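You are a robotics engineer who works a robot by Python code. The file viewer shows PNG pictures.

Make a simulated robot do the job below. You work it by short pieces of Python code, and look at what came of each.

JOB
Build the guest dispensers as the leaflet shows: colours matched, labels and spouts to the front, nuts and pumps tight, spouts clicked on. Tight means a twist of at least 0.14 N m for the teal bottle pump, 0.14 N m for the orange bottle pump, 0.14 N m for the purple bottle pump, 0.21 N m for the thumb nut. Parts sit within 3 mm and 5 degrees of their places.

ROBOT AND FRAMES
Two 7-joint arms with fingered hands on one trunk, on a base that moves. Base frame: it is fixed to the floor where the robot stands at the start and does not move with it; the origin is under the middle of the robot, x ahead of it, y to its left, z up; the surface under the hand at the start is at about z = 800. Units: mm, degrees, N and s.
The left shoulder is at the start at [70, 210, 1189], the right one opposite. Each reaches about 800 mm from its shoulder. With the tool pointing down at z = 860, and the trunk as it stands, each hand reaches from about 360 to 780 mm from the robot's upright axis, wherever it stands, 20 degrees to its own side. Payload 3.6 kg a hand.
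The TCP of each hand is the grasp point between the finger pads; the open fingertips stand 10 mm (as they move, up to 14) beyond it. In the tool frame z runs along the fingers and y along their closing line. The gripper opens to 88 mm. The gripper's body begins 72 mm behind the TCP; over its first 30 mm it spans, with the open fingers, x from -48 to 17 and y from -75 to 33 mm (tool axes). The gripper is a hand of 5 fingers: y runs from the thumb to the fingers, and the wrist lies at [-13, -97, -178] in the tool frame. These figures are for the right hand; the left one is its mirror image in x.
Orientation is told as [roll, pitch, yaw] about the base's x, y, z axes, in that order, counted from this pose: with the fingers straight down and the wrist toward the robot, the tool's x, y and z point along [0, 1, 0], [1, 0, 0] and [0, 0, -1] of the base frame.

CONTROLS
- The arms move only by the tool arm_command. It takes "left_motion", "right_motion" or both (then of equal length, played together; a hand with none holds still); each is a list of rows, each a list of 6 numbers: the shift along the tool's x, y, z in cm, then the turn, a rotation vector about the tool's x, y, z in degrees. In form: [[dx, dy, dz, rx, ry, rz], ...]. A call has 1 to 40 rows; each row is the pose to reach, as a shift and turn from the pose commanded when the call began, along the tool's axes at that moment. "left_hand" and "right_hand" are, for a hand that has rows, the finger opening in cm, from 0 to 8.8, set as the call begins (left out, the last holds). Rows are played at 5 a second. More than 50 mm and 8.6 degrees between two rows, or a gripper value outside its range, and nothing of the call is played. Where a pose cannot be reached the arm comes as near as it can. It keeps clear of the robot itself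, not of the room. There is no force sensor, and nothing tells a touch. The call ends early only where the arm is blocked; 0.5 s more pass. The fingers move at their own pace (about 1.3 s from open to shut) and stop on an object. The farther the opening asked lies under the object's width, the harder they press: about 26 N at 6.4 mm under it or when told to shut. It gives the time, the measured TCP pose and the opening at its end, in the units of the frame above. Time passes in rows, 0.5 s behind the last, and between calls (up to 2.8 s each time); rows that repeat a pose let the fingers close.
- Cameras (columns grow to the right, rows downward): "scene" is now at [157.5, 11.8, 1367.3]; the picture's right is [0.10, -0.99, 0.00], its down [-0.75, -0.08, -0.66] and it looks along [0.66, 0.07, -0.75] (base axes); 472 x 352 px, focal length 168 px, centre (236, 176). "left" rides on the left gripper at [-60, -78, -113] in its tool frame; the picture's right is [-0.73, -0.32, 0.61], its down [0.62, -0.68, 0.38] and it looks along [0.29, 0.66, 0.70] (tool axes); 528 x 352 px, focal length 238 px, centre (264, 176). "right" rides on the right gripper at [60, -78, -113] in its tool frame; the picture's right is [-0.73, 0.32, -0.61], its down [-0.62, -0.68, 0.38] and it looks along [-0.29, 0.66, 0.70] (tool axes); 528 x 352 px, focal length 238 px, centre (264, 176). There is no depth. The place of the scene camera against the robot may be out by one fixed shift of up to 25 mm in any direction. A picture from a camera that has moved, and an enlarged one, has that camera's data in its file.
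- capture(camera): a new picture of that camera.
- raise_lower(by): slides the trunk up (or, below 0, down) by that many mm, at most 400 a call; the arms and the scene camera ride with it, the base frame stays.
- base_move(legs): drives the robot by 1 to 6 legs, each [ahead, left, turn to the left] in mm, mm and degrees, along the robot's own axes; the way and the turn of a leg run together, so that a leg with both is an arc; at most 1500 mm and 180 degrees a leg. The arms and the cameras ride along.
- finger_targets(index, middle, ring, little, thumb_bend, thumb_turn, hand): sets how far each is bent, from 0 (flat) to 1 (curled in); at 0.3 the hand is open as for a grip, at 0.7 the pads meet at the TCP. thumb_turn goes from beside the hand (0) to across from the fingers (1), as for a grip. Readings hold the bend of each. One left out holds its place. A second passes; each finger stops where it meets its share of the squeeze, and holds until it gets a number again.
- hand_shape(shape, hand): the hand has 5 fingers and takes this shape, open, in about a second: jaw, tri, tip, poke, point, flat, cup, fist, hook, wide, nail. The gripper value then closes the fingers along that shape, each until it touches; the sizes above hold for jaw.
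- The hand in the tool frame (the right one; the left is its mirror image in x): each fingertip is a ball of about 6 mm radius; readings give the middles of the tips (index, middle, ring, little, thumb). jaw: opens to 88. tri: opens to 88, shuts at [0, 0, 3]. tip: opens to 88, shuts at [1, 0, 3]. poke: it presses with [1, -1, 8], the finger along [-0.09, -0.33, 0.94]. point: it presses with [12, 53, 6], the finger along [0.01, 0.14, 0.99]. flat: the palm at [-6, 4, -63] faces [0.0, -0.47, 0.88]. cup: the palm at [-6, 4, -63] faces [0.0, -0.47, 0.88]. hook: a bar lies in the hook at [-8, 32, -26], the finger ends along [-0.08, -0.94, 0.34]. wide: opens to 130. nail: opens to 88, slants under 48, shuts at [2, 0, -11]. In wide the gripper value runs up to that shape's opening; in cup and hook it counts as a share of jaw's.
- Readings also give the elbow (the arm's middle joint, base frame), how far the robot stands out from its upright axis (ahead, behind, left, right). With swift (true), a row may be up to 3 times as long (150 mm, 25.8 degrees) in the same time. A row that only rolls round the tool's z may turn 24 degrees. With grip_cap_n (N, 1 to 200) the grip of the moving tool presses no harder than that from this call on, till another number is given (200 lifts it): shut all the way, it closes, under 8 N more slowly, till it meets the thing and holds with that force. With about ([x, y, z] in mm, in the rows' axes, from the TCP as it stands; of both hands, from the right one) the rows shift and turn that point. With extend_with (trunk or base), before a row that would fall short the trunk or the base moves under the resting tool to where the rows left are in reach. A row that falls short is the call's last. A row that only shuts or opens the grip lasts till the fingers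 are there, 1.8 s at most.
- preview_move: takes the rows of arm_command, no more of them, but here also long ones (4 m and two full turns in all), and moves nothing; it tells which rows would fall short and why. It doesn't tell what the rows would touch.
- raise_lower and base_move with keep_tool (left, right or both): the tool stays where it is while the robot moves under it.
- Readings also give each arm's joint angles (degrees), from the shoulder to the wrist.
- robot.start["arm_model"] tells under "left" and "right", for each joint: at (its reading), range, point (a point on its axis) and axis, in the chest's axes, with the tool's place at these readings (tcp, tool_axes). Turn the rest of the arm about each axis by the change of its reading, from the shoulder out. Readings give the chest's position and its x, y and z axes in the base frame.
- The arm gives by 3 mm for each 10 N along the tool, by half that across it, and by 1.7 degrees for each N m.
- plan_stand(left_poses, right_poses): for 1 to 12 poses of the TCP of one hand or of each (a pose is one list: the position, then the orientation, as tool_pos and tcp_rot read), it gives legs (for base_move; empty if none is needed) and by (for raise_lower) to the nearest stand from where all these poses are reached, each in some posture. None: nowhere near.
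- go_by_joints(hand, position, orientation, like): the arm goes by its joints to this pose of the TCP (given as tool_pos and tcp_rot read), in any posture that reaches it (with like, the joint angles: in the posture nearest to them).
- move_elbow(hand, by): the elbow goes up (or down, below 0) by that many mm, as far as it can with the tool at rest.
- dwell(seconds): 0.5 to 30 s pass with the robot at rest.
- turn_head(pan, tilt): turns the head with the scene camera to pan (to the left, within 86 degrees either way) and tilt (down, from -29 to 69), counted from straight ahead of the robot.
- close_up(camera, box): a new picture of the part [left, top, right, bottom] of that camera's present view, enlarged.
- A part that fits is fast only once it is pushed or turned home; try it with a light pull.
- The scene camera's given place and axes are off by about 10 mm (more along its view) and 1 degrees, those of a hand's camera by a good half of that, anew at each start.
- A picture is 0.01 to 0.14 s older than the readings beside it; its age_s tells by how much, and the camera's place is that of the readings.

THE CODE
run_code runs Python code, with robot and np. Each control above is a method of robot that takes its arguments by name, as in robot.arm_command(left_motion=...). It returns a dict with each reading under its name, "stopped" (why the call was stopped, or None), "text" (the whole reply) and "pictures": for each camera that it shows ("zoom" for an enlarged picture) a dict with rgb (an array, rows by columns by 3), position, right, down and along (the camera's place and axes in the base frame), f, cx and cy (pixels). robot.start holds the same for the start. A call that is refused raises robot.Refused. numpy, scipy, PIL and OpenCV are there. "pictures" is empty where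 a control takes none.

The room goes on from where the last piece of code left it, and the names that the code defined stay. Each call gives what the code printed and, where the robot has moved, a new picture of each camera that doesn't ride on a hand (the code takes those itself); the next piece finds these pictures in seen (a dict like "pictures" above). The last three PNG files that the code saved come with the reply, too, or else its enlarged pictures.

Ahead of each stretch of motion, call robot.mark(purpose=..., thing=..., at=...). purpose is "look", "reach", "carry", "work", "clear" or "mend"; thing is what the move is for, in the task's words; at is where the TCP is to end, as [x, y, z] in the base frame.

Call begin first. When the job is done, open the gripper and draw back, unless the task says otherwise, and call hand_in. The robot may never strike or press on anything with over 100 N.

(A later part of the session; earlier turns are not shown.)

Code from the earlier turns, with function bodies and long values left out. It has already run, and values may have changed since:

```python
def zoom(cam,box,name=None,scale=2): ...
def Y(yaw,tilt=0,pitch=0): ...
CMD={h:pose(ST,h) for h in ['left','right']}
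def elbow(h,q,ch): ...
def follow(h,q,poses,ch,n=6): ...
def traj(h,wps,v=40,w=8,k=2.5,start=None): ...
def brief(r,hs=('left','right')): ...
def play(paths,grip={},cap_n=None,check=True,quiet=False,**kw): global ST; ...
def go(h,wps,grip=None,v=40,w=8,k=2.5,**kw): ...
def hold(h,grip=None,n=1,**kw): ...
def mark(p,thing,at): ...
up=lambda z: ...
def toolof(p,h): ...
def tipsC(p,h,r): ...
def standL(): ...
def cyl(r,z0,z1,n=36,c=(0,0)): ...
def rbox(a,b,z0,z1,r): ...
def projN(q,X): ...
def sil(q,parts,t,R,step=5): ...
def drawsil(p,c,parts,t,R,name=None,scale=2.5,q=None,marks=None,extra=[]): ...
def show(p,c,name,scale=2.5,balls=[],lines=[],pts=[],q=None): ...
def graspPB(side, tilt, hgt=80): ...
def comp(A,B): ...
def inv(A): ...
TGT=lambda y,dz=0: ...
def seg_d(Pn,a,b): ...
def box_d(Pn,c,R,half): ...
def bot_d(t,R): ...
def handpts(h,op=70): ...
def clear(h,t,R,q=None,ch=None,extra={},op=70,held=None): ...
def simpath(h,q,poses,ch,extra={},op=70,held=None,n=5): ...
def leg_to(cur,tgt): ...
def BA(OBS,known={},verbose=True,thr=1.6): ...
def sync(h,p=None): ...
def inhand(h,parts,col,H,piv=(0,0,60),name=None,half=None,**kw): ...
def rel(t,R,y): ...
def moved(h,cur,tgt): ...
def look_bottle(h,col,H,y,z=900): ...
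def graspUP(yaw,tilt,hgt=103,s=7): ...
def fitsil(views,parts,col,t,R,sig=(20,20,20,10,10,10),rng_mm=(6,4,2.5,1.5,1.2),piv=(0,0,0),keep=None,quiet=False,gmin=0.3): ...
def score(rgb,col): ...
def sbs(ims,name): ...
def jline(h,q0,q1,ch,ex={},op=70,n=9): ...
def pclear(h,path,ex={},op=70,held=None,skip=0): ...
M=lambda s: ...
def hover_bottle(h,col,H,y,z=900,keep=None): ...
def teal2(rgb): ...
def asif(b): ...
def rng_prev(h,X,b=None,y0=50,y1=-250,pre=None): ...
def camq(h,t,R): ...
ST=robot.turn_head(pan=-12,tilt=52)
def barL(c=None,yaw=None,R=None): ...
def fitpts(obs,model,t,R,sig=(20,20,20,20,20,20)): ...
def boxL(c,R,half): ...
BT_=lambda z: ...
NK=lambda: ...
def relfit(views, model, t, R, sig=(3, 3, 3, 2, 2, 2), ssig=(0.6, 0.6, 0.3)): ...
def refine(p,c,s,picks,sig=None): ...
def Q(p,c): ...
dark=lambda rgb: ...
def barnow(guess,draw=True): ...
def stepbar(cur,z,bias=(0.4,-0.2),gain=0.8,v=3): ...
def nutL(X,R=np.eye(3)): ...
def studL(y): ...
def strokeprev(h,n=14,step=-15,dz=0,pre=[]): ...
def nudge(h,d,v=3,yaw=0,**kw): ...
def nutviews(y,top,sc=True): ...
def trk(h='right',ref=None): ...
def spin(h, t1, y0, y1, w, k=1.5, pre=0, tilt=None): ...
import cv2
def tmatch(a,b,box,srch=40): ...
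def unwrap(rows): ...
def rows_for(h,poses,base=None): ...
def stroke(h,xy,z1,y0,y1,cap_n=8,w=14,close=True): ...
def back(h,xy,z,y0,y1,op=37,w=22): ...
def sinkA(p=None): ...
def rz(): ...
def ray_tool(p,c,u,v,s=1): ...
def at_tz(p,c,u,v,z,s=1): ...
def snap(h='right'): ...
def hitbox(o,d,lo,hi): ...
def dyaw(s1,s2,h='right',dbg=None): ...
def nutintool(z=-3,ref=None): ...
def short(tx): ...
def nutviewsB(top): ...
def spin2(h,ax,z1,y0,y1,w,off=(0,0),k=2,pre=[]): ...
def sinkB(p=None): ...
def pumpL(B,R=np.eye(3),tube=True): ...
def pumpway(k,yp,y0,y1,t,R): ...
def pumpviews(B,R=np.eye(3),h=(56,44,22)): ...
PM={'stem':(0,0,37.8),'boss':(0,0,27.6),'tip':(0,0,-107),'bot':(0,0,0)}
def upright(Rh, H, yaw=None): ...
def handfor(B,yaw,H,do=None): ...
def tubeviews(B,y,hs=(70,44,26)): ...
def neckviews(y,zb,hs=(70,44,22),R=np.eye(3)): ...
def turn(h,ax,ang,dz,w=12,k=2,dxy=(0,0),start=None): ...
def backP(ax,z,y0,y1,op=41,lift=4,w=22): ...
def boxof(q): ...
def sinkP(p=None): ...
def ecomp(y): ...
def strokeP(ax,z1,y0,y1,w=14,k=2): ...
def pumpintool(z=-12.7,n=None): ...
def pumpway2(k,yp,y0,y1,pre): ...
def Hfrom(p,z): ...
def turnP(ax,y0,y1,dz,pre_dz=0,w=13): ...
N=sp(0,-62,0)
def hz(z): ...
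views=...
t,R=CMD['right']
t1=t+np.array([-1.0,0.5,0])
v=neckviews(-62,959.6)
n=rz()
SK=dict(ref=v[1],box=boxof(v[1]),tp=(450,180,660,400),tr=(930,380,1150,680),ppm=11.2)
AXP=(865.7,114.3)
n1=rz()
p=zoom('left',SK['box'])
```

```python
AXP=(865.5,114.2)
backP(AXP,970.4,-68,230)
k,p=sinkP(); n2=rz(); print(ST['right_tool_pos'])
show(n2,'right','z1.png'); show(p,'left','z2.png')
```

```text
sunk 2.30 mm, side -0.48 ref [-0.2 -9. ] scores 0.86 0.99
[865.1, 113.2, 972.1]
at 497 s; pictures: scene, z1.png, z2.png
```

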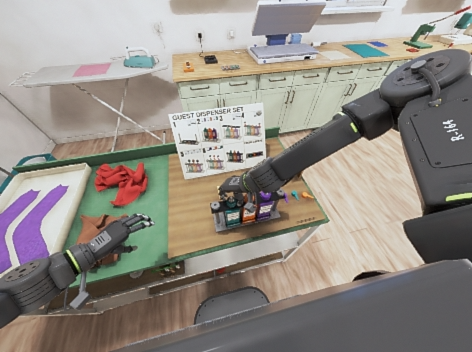

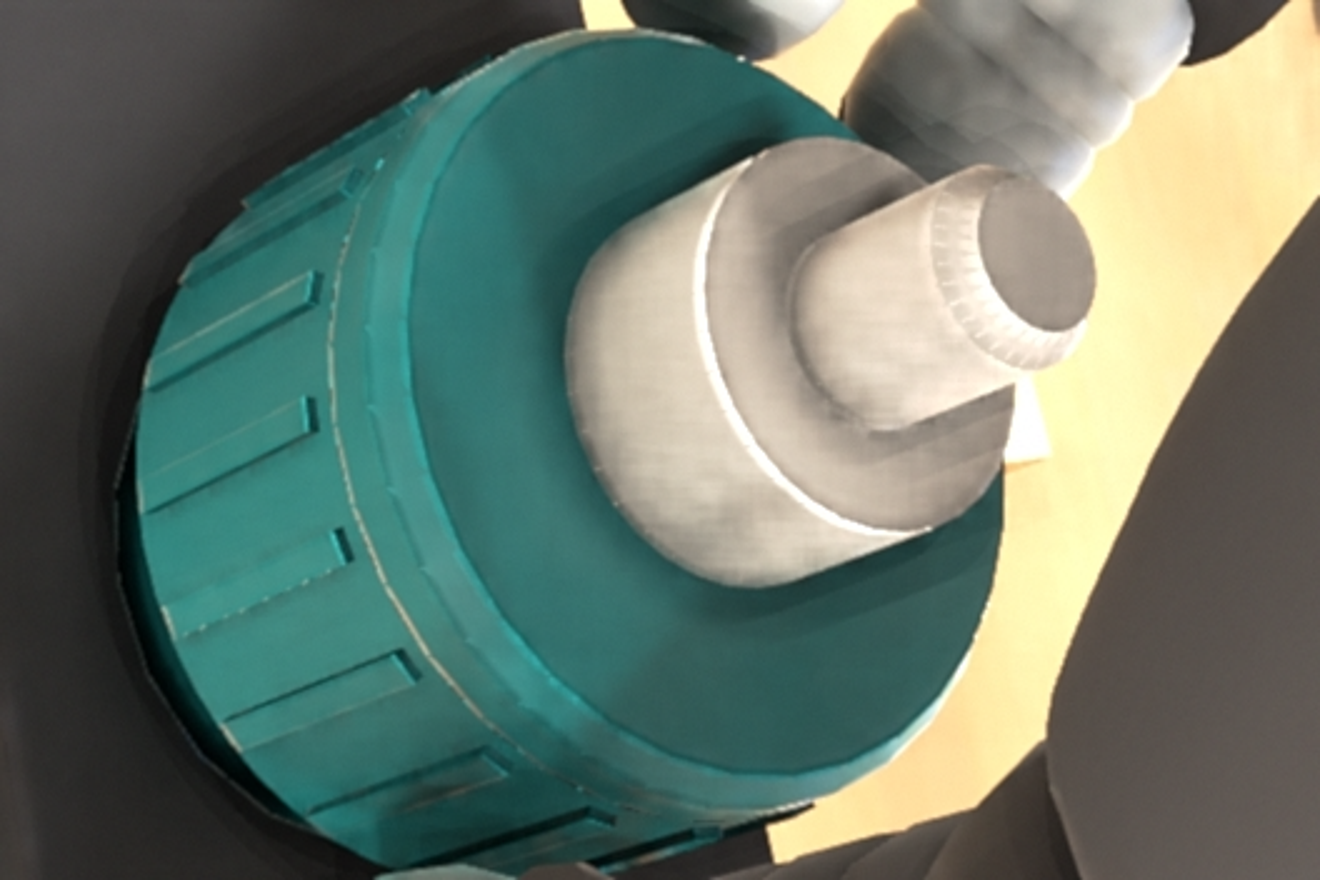

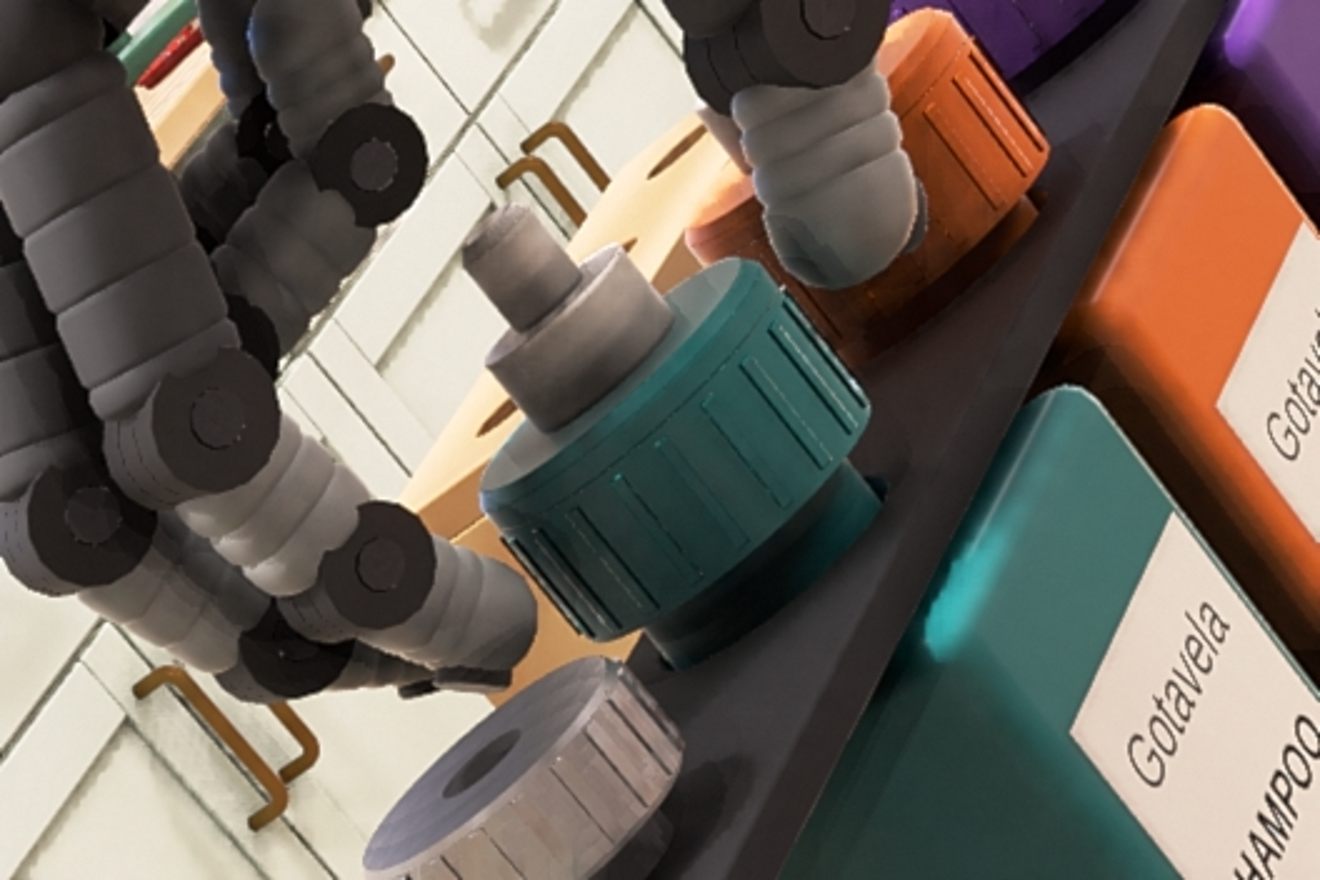

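```python
print(at_tz(n2,'right',859,335,-12.7,2.5))
AXP=(866.2,113.7); t,R=CMD['right']
play({'right':[(np.r_[AXP,t[2]],R)]},{'right':0},cap_n=8,quiet=True); print(ST['right_gripper_width'],ST['right_fingertips'])
if ST['right_gripper_width']>29: hold('right',0,1,quiet=True); print(ST['right_gripper_width'])
n0=rz()
strokeP(AXP,t[2]-2.5,230,-68)
n1=rz(); p=zoom('left',SK['box']); print(ST['right_tool_pos'],ST['right_tcp_rot'])
show(n0,'right','z1.png');show(n1,'right','z2.png'); show(p,'left','z3.png')
```

```text
[  1.4  -0.3 -12.7]
28.5 [[7.8, 18.5, 2.9], [-6.9, 18.3, 2.7], [-21.1, -6.1, -46.9], [-29.8, -7.1, -52.0], [-0.3, -23.3, 2.2]]
tips [7.6, 17.6, 3.9] [-7.0, 17.3, 2.7] [-0.9, -20.8, 2.8] 24.3
[866.6, 111.0, 969.1] [0.4, -0.1, -68.2]
at 504 s; pictures: scene, z1.png, z2.png, z3.png
```

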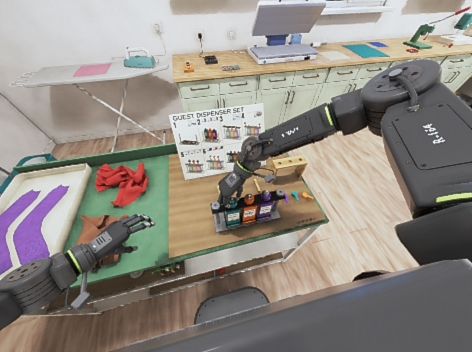

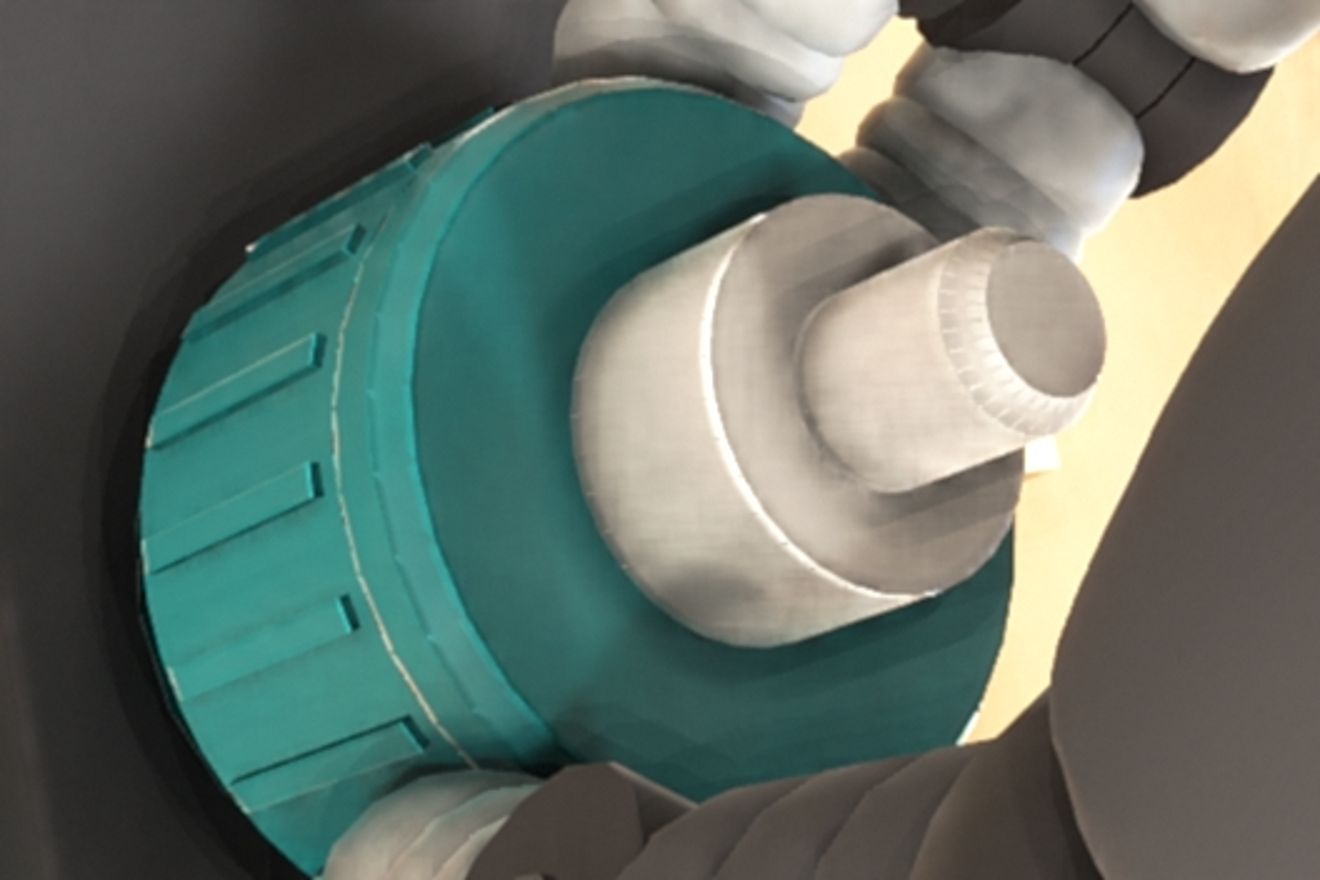

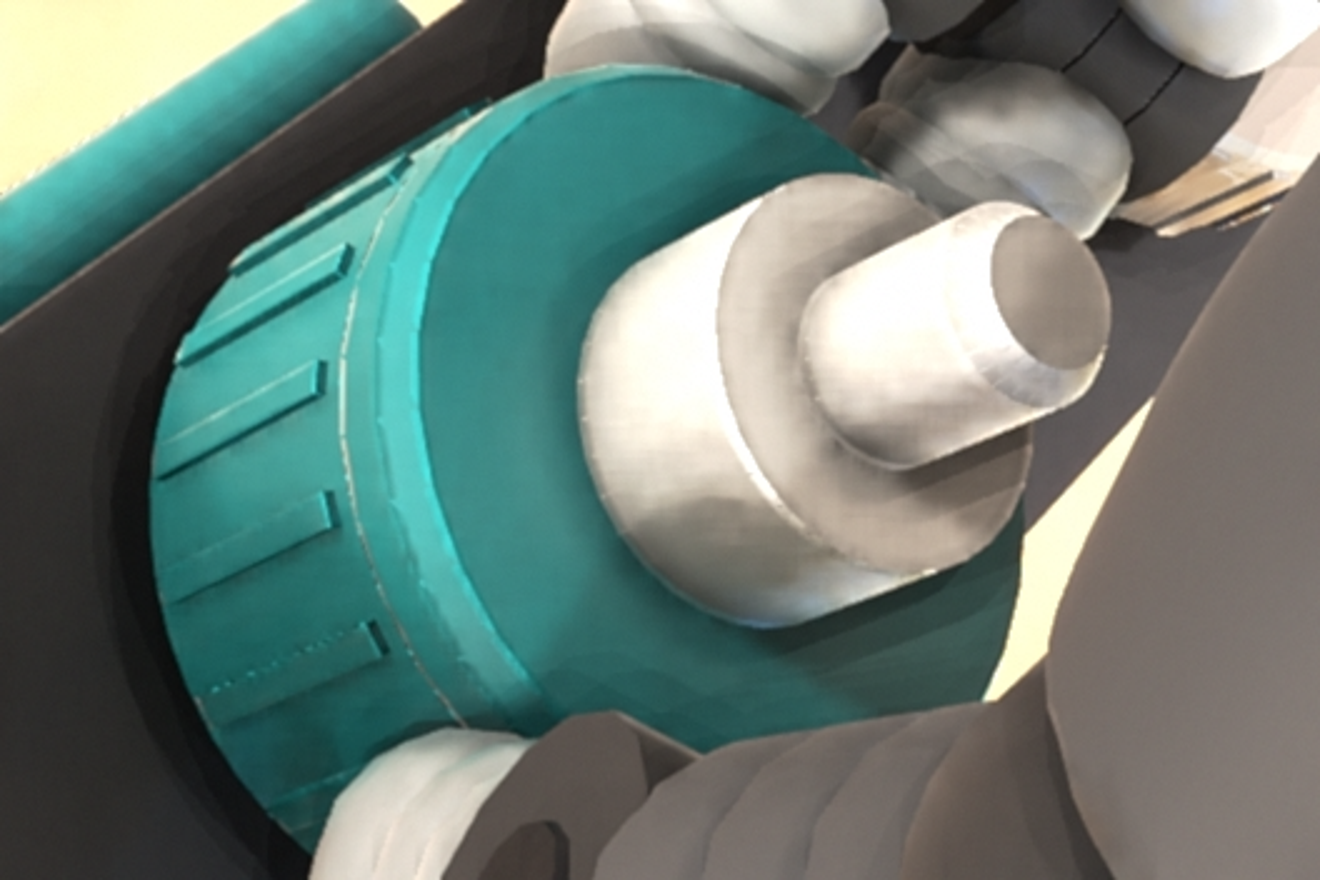

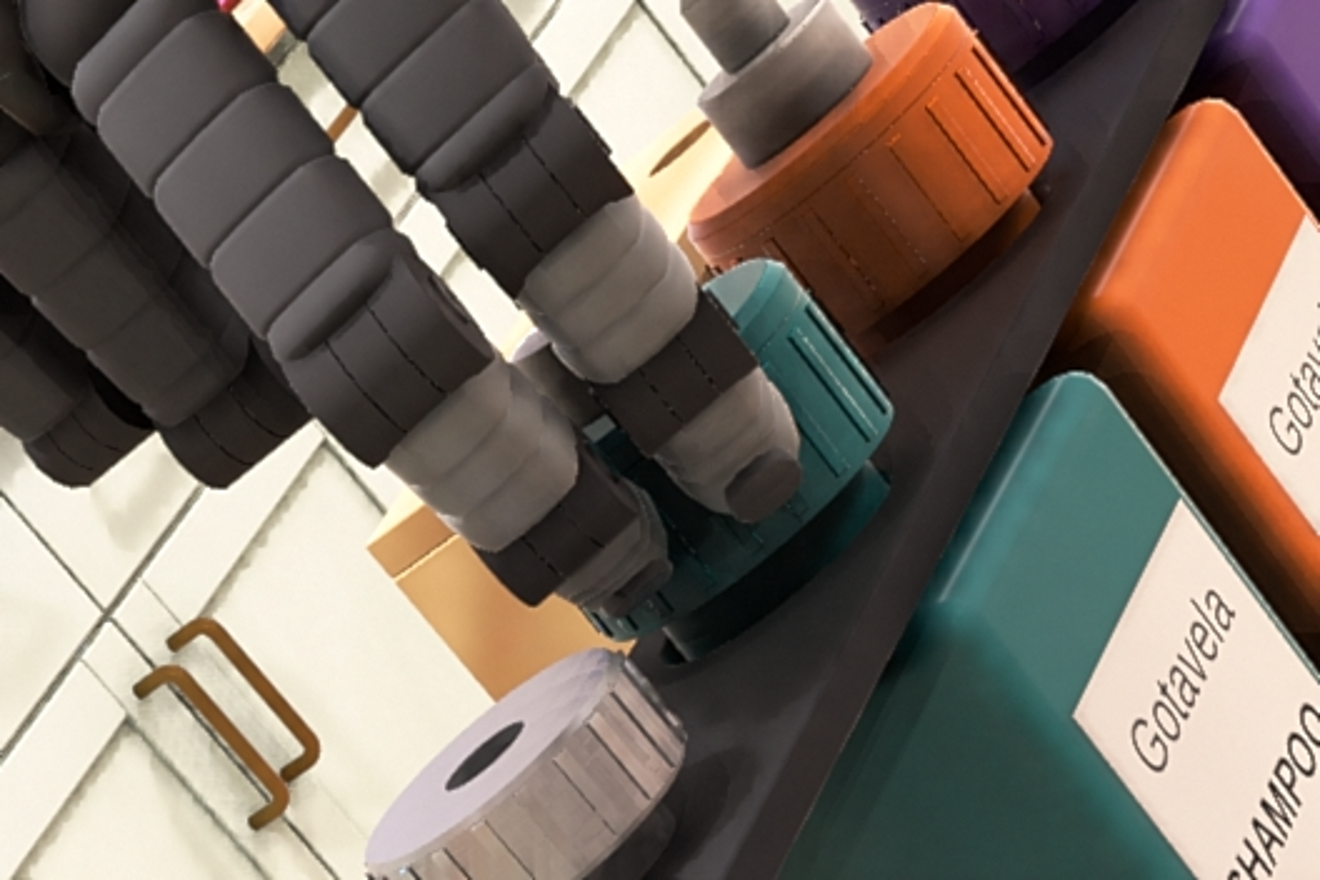

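```python
AXP=(865.8,114.2); z=CMD['right'][0][2]
backP(AXP,z+0.4,-68,120,op=42)
k,p=sinkP(); n2=rz(); print(CMD['right'][0],ST['right_tool_pos'])
show(n2,'right','z1.png'); show(p,'left','z2.png')
```

```text
sunk -2.76 mm, side -1.19 ref [ -0.1 -12.2] scores 0.52 0.93
[865.8 114.2 968.3] [867.0, 111.5, 969.3]
at 508 s; pictures: scene, z1.png, z2.png
```

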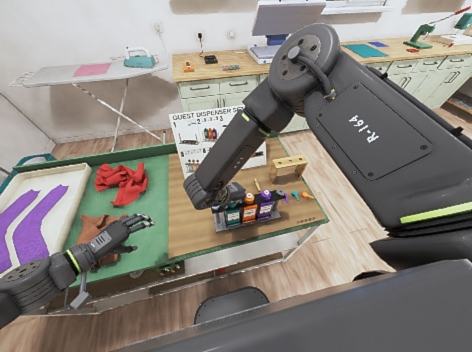

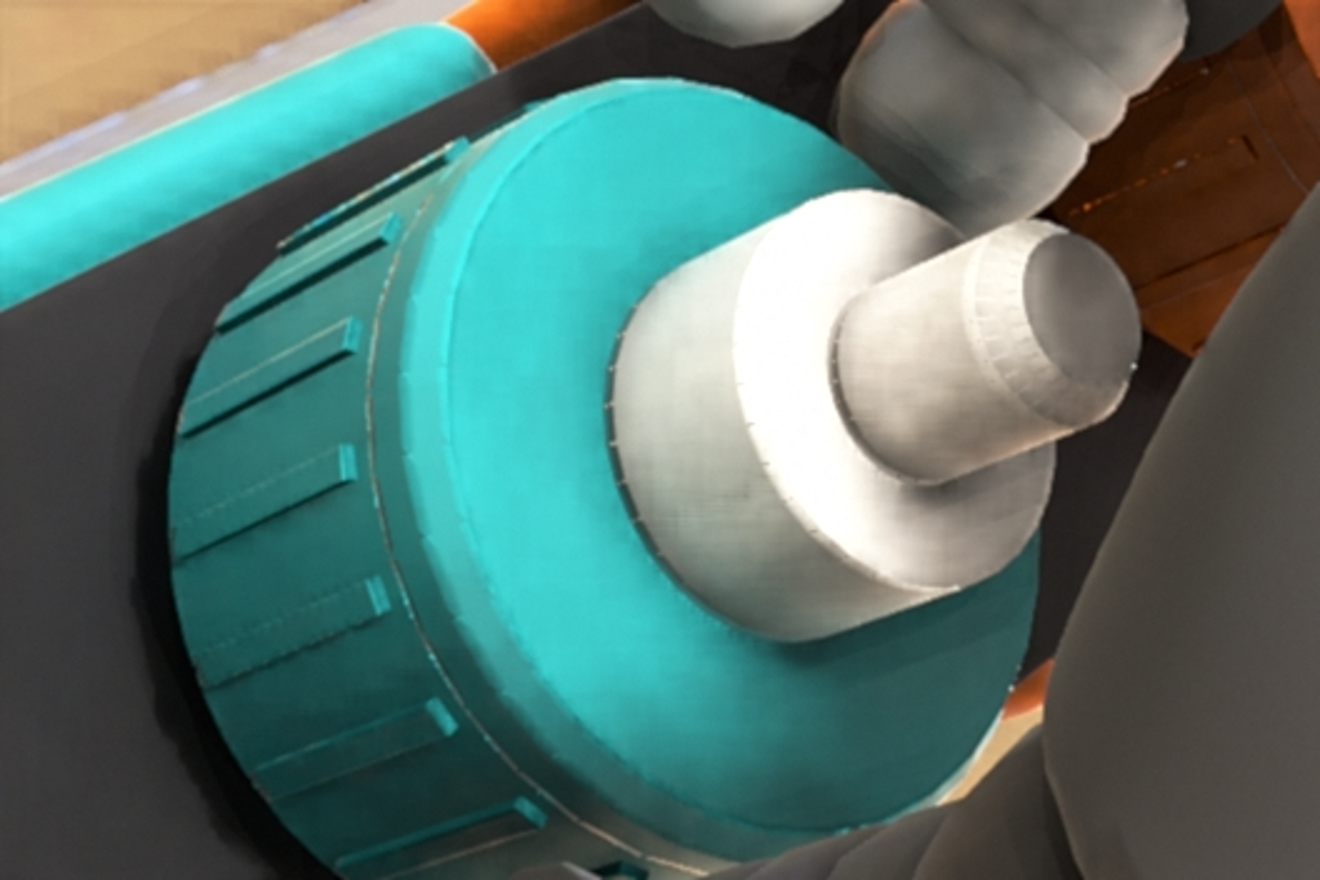

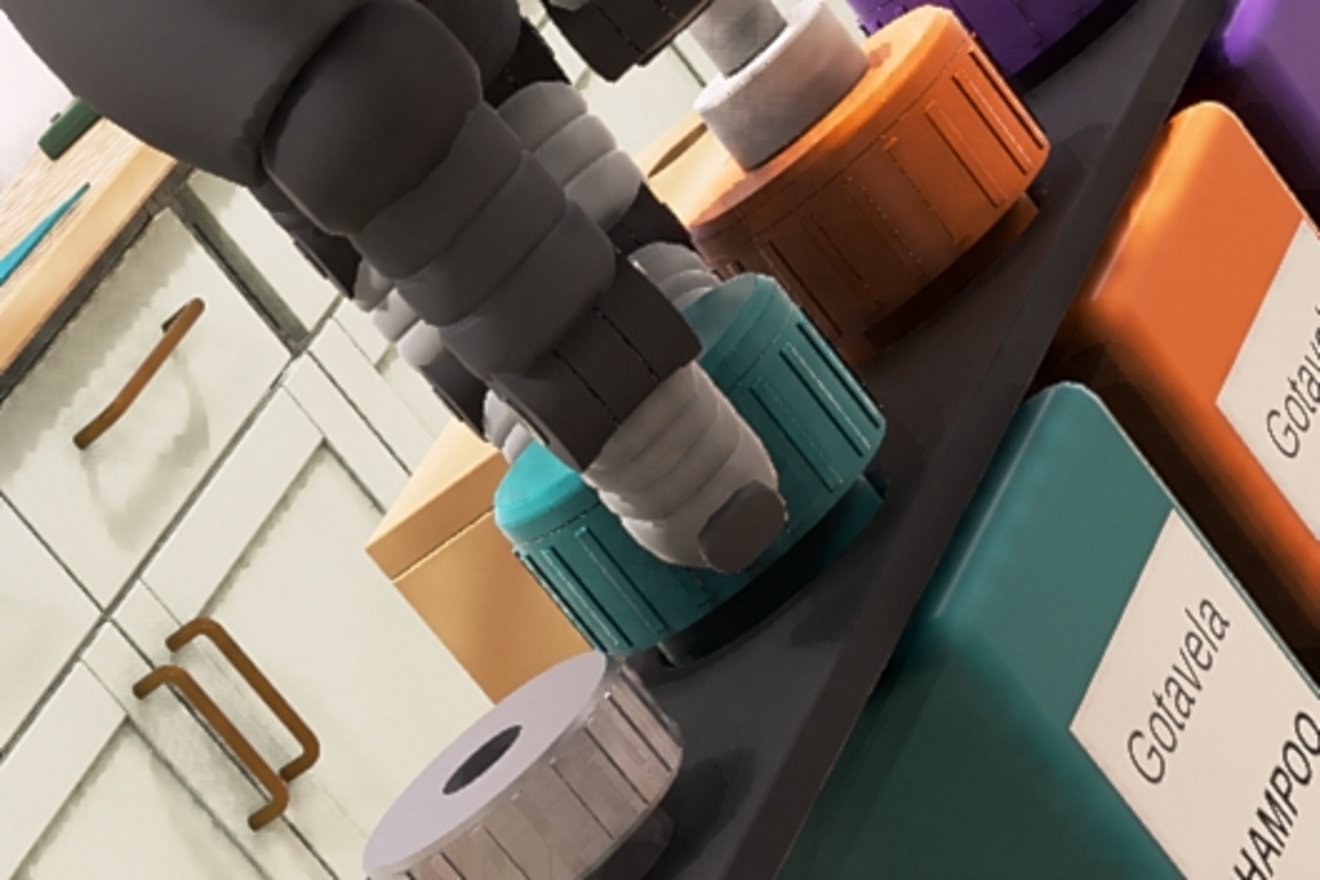

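```python
X=at_tz(n2,'right',895,388,-13.2,2.5); print(X)
t,R=CMD['right']; t1=t+R@np.array([X[0]+0.3,X[1]+0.4,0.3]); AXP=tuple((t1-ecomp(120))[:2]); print(t1,AXP)
play({'right':[(t1,R)]},{'right':0},cap_n=18,quiet=True); print(ST['right_gripper_width'],ST['right_fingertips'])
if ST['right_gripper_width']>28: hold('right',0,1,quiet=True); print(ST['right_gripper_width'])
n0=rz()
strokeP(AXP,t1[2]-0.6,120,45,w=10)
n1=rz(); p=zoom('left',SK['box']); print(ST['right_tool_pos'],ST['right_tcp_rot'])
show(n0,'right','z1.png');show(n1,'right','z2.png'); show(p,'left','z3.png')
```

```text
[ -0.7  -1.6 -13.2]
[866.7 113.4 968. ] (np.float64(866.9547846775008), np.float64(112.93290118419277))
28.3 [[7.4, 19.8, 3.5], [-7.1, 19.6, 3.6], [-20.8, -6.8, -46.6], [-30.5, -7.0, -52.0], [0.2, -22.2, 2.4]]
25.4
tips [7.1, 17.1, 2.8] [-8.7, 17.1, 4.9] [-0.5, -20.2, 1.4] 22.3
[868.2, 111.9, 967.9] [-0.1, -0.4, 45.1]
at 512 s; pictures: scene, z1.png, z2.png, z3.png
```

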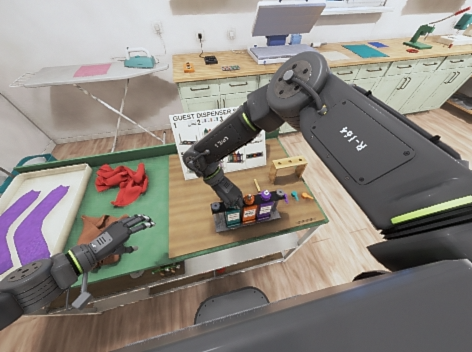

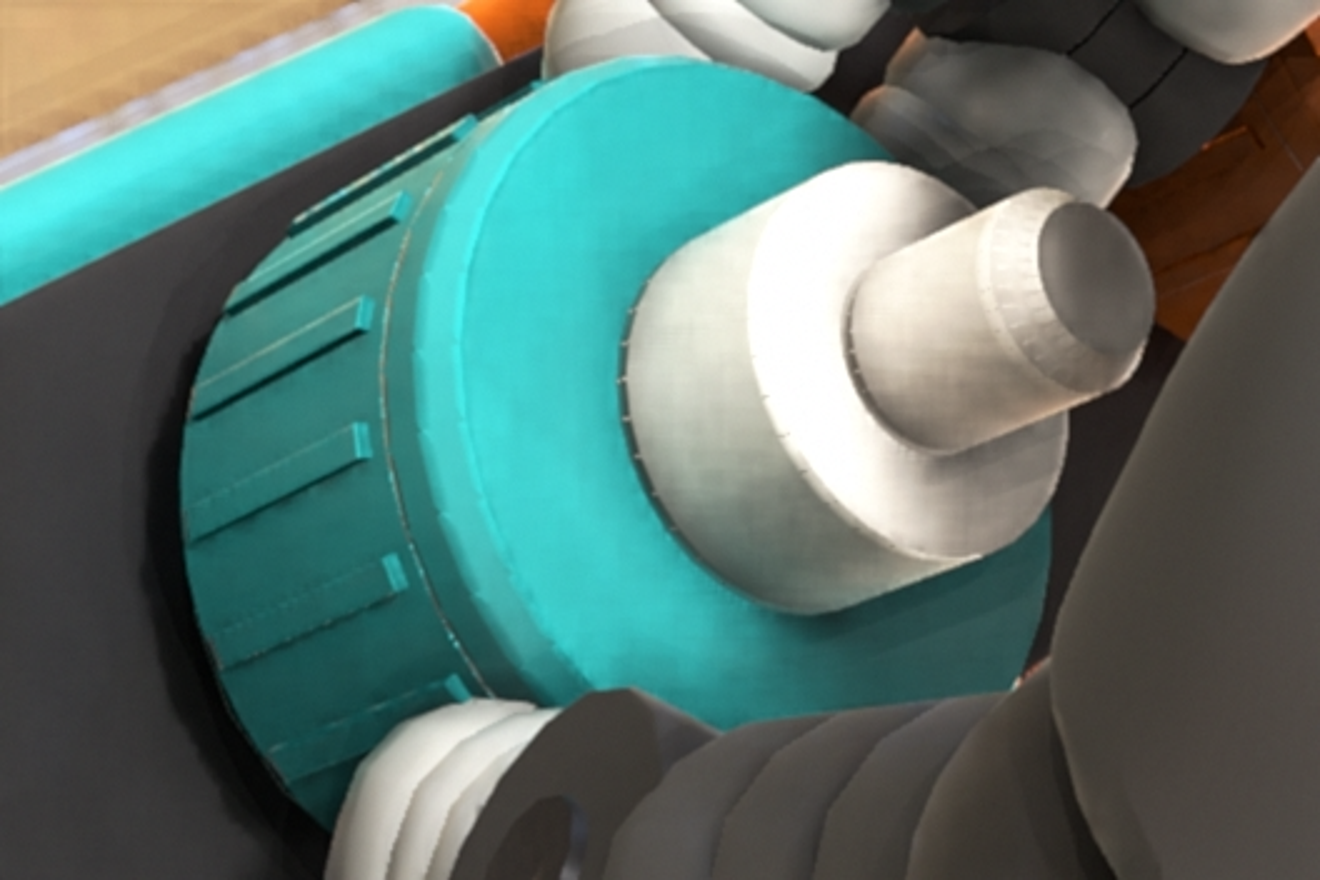

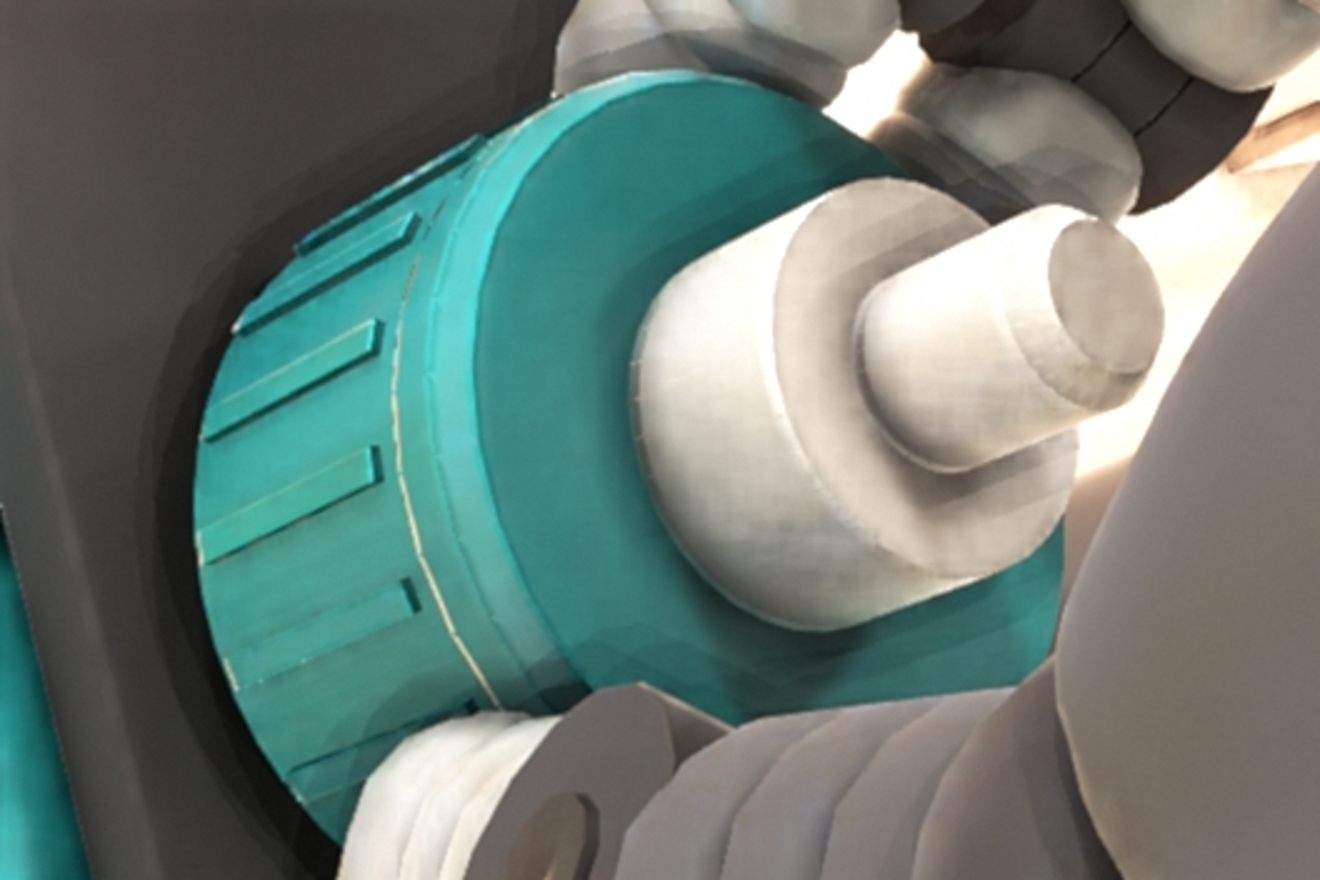

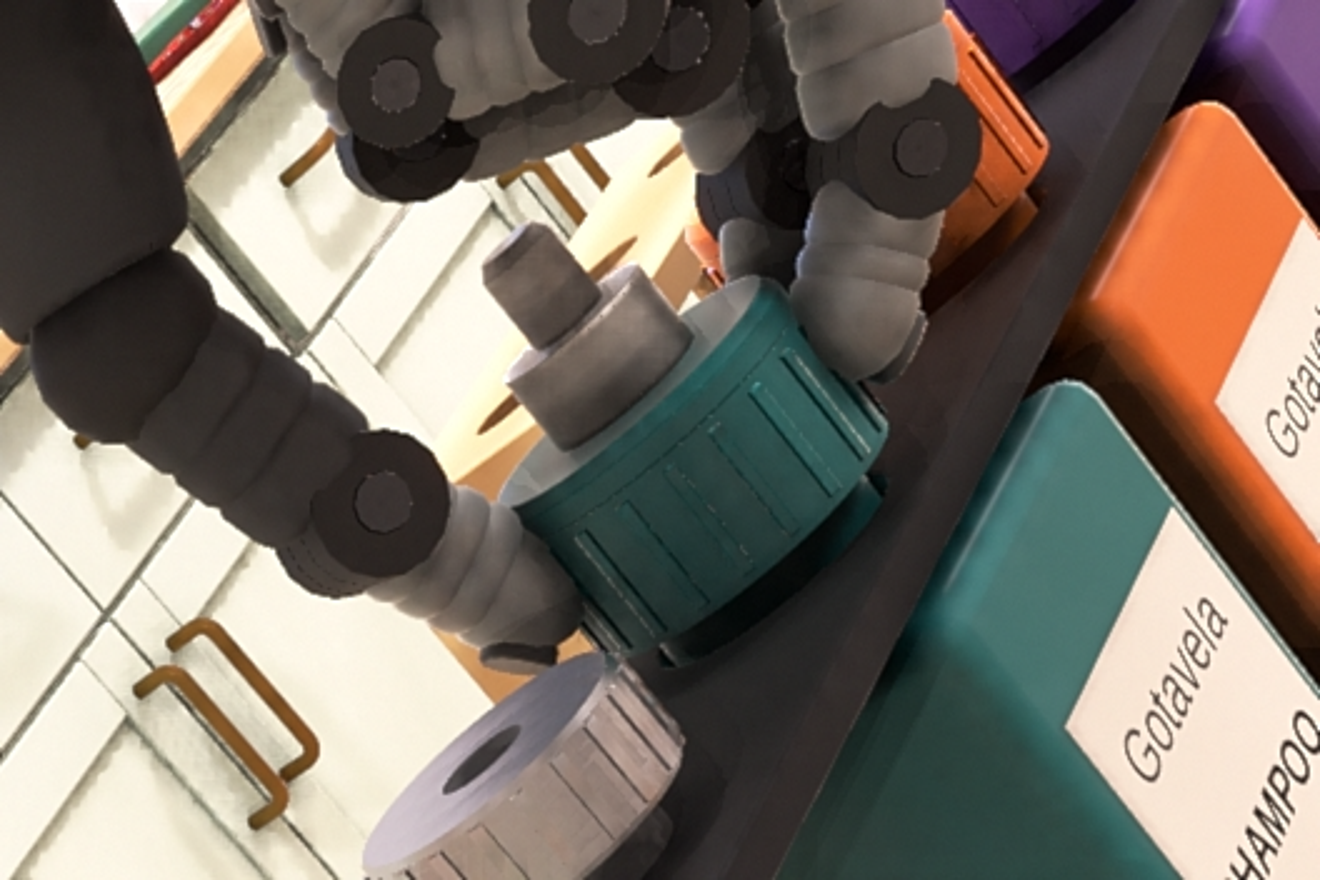

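```python
AXP=(AXP[0]+0.5,AXP[1]-0.6); y=45
def stepP(y,dy):
    z=CMD['right'][0][2]
    go('right',[(np.r_[AXP,z+dy/120]+ecomp(y+dy),Y(y+dy))],w=5,k=1,quiet=True)
    f=ST['right_fingertips']; lag=(ST['right_tcp_rot'][2]-(y+dy)+180)%360-180
    print('yaw',y+dy,'lag %.1f'%lag,f[0],f[1],f[4],ST['right_gripper_width']); return y+dy,lag,f[4][0]
for i in range(3):
    y,lag,th=stepP(y,-24)
    if lag>=0.2 or th<-2: break
n1=rz(); k,p=sinkP()
show(n1,'right','z2.png'); show(p,'left','z3.png')
```

```text
yaw 21 lag 0.2 [7.1, 17.1, 2.8] [-8.7, 17.1, 4.9] [-0.5, -20.2, 1.4] 22.2
yaw -3 lag 0.3 [7.1, 17.1, 2.8] [-7.7, 18.3, 4.7] [-3.8, -18.6, 2.0] 21.4
sunk 5.68 mm, side -0.65 ref [ -3.5 -10.3] scores 0.62 0.91
at 516 s; pictures: scene, z2.png, z3.png
```

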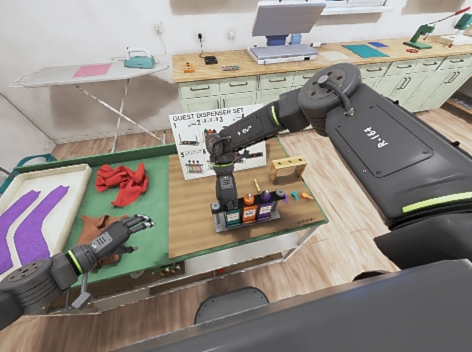

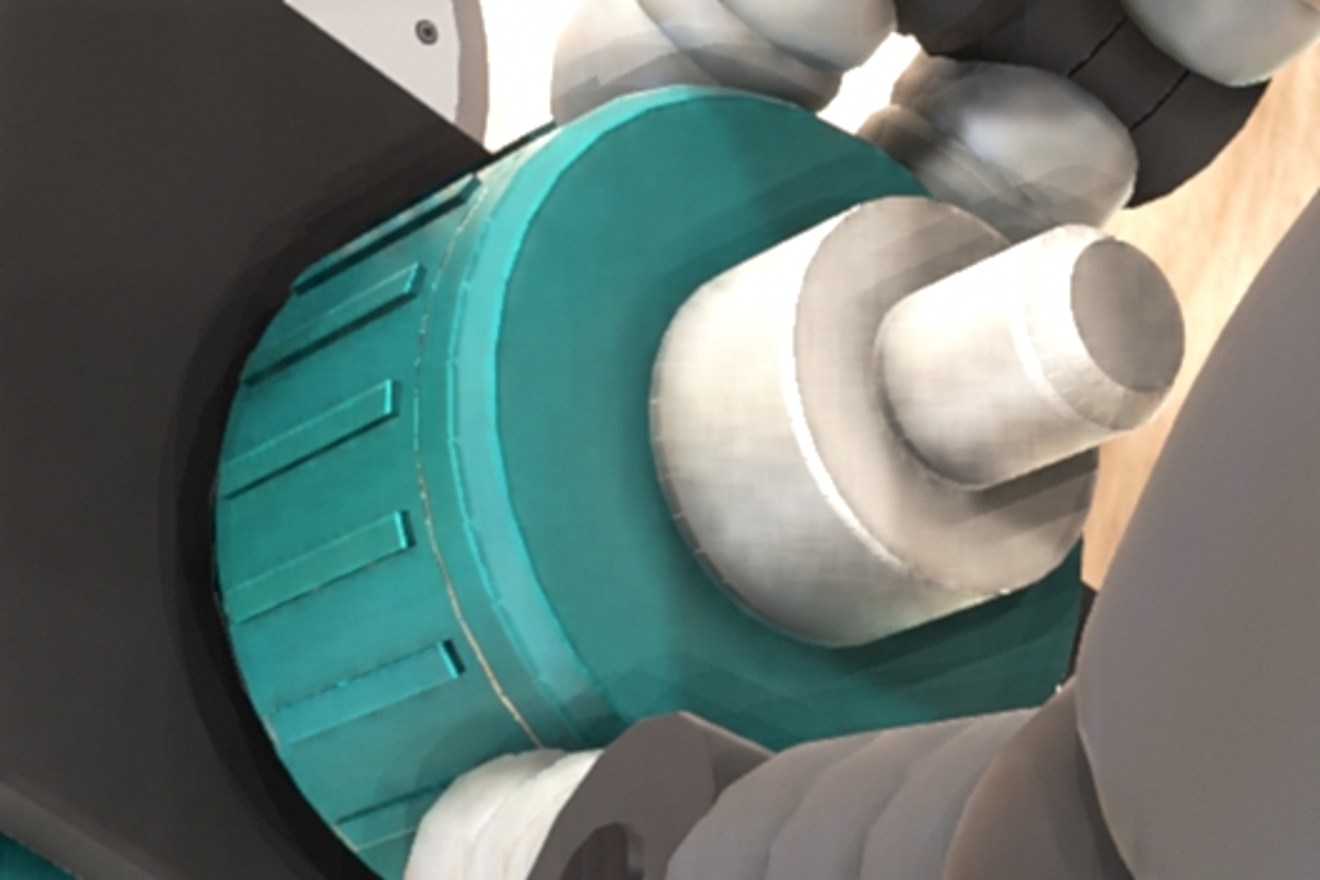

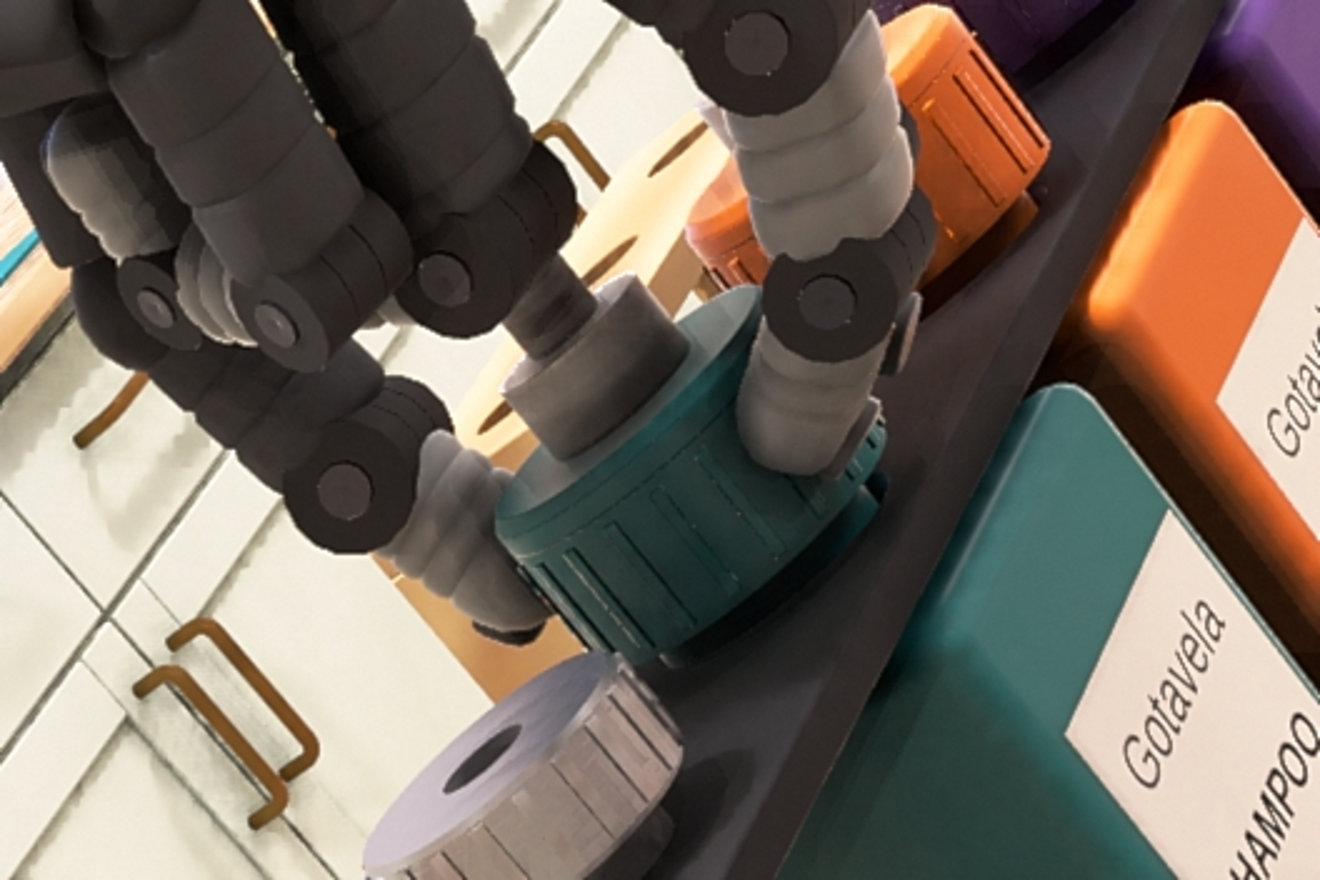

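```python
AXP=(AXP[0],AXP[1]-0.3)
y,lag,th=stepP(y,-6)
n1=rz(); S2=snap(); r0=ST['right_tcp_rot']
mark('clear','teal bottle pump',ST['right_tool_pos'])
hold('right',46,2,quiet=True); S3=snap(); x=dyaw(S2,S3); print(r0,ST['right_tcp_rot'],ST['right_tool_pos'])
k,p=sinkP()
show(n1,'right','z1.png'); show(p,'left','z2.png')
```

```text
yaw -9 lag 0.5 [7.1, 17.1, 2.8] [-7.7, 18.3, 4.7] [-1.9, -19.8, 1.5] 21.6
n [70  0 14 80] inl 0.67 shift [0.01, -0.07, -0.47] turn [0.009, 0.055, -0.345] sd 0.004 -> 0.20 N m
[0.4, -0.3, -8.5] [0.4, -0.3, -8.7] [867.6, 111.8, 967.5]
sunk 6.62 mm, side -0.36 ref [  0.2 -13.9] scores 0.60 0.91
at 519 s; pictures: scene, z1.png, z2.png
```

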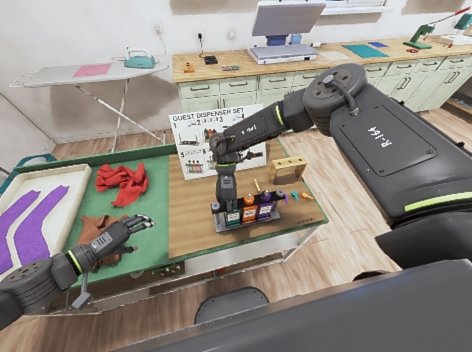

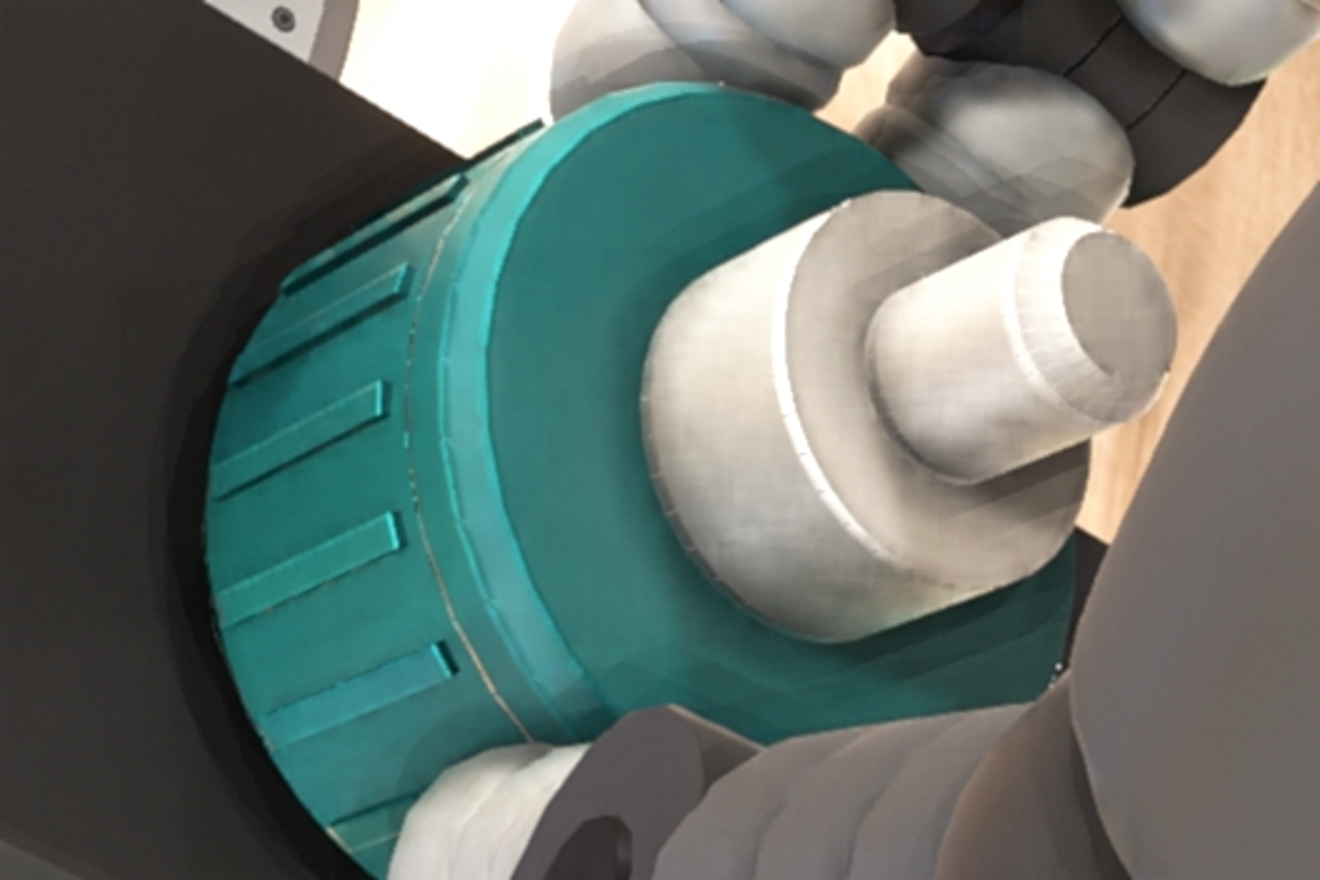

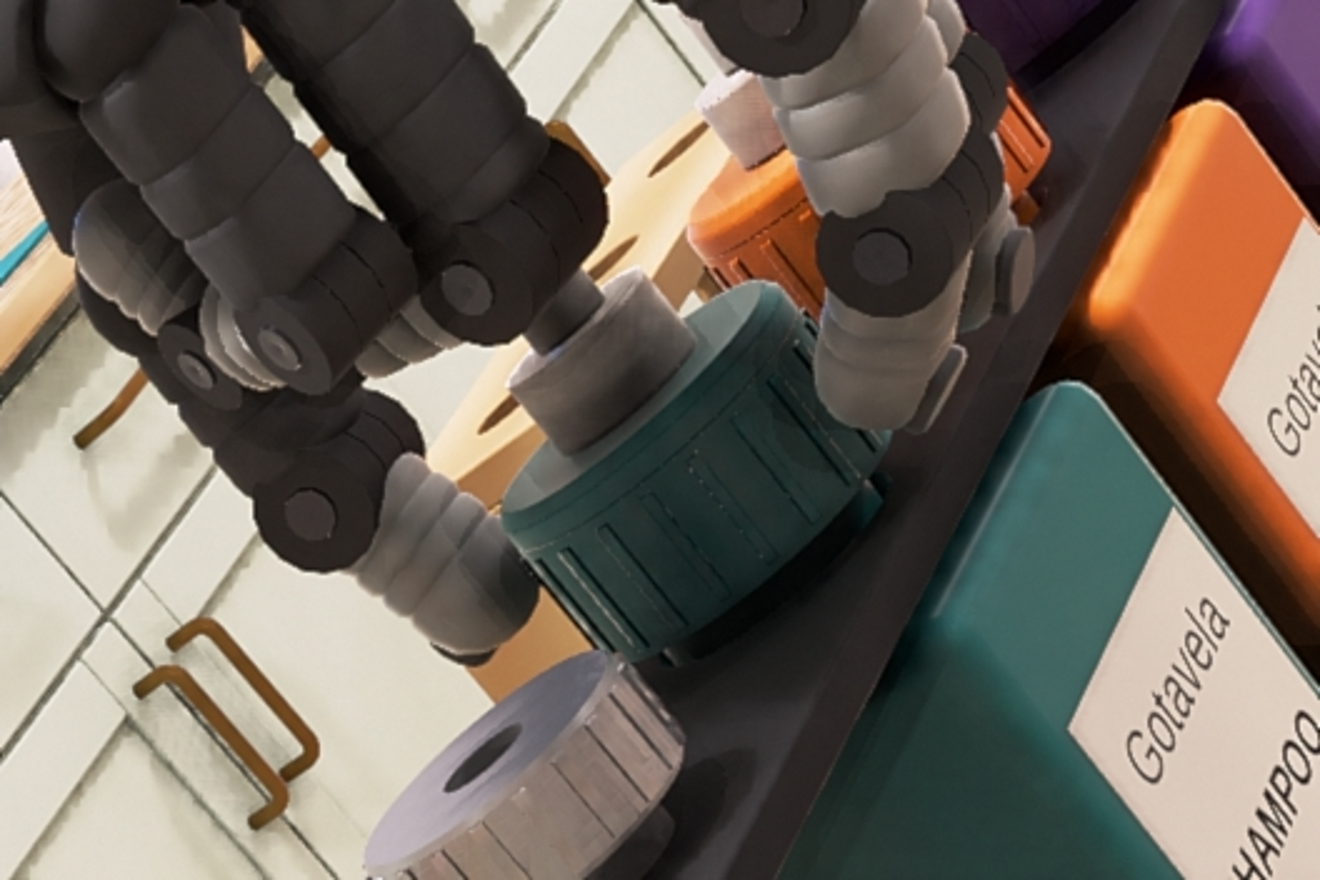

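```python
n6=rz(); show(n6,'right','z1.png')
S=cv2.cvtColor(n6['rgb'],cv2.COLOR_RGB2HSV)
print(CMD['right'][0])
```

```text
[866.9 112.9 966.9]
at 519 s; pictures: z1.png
```

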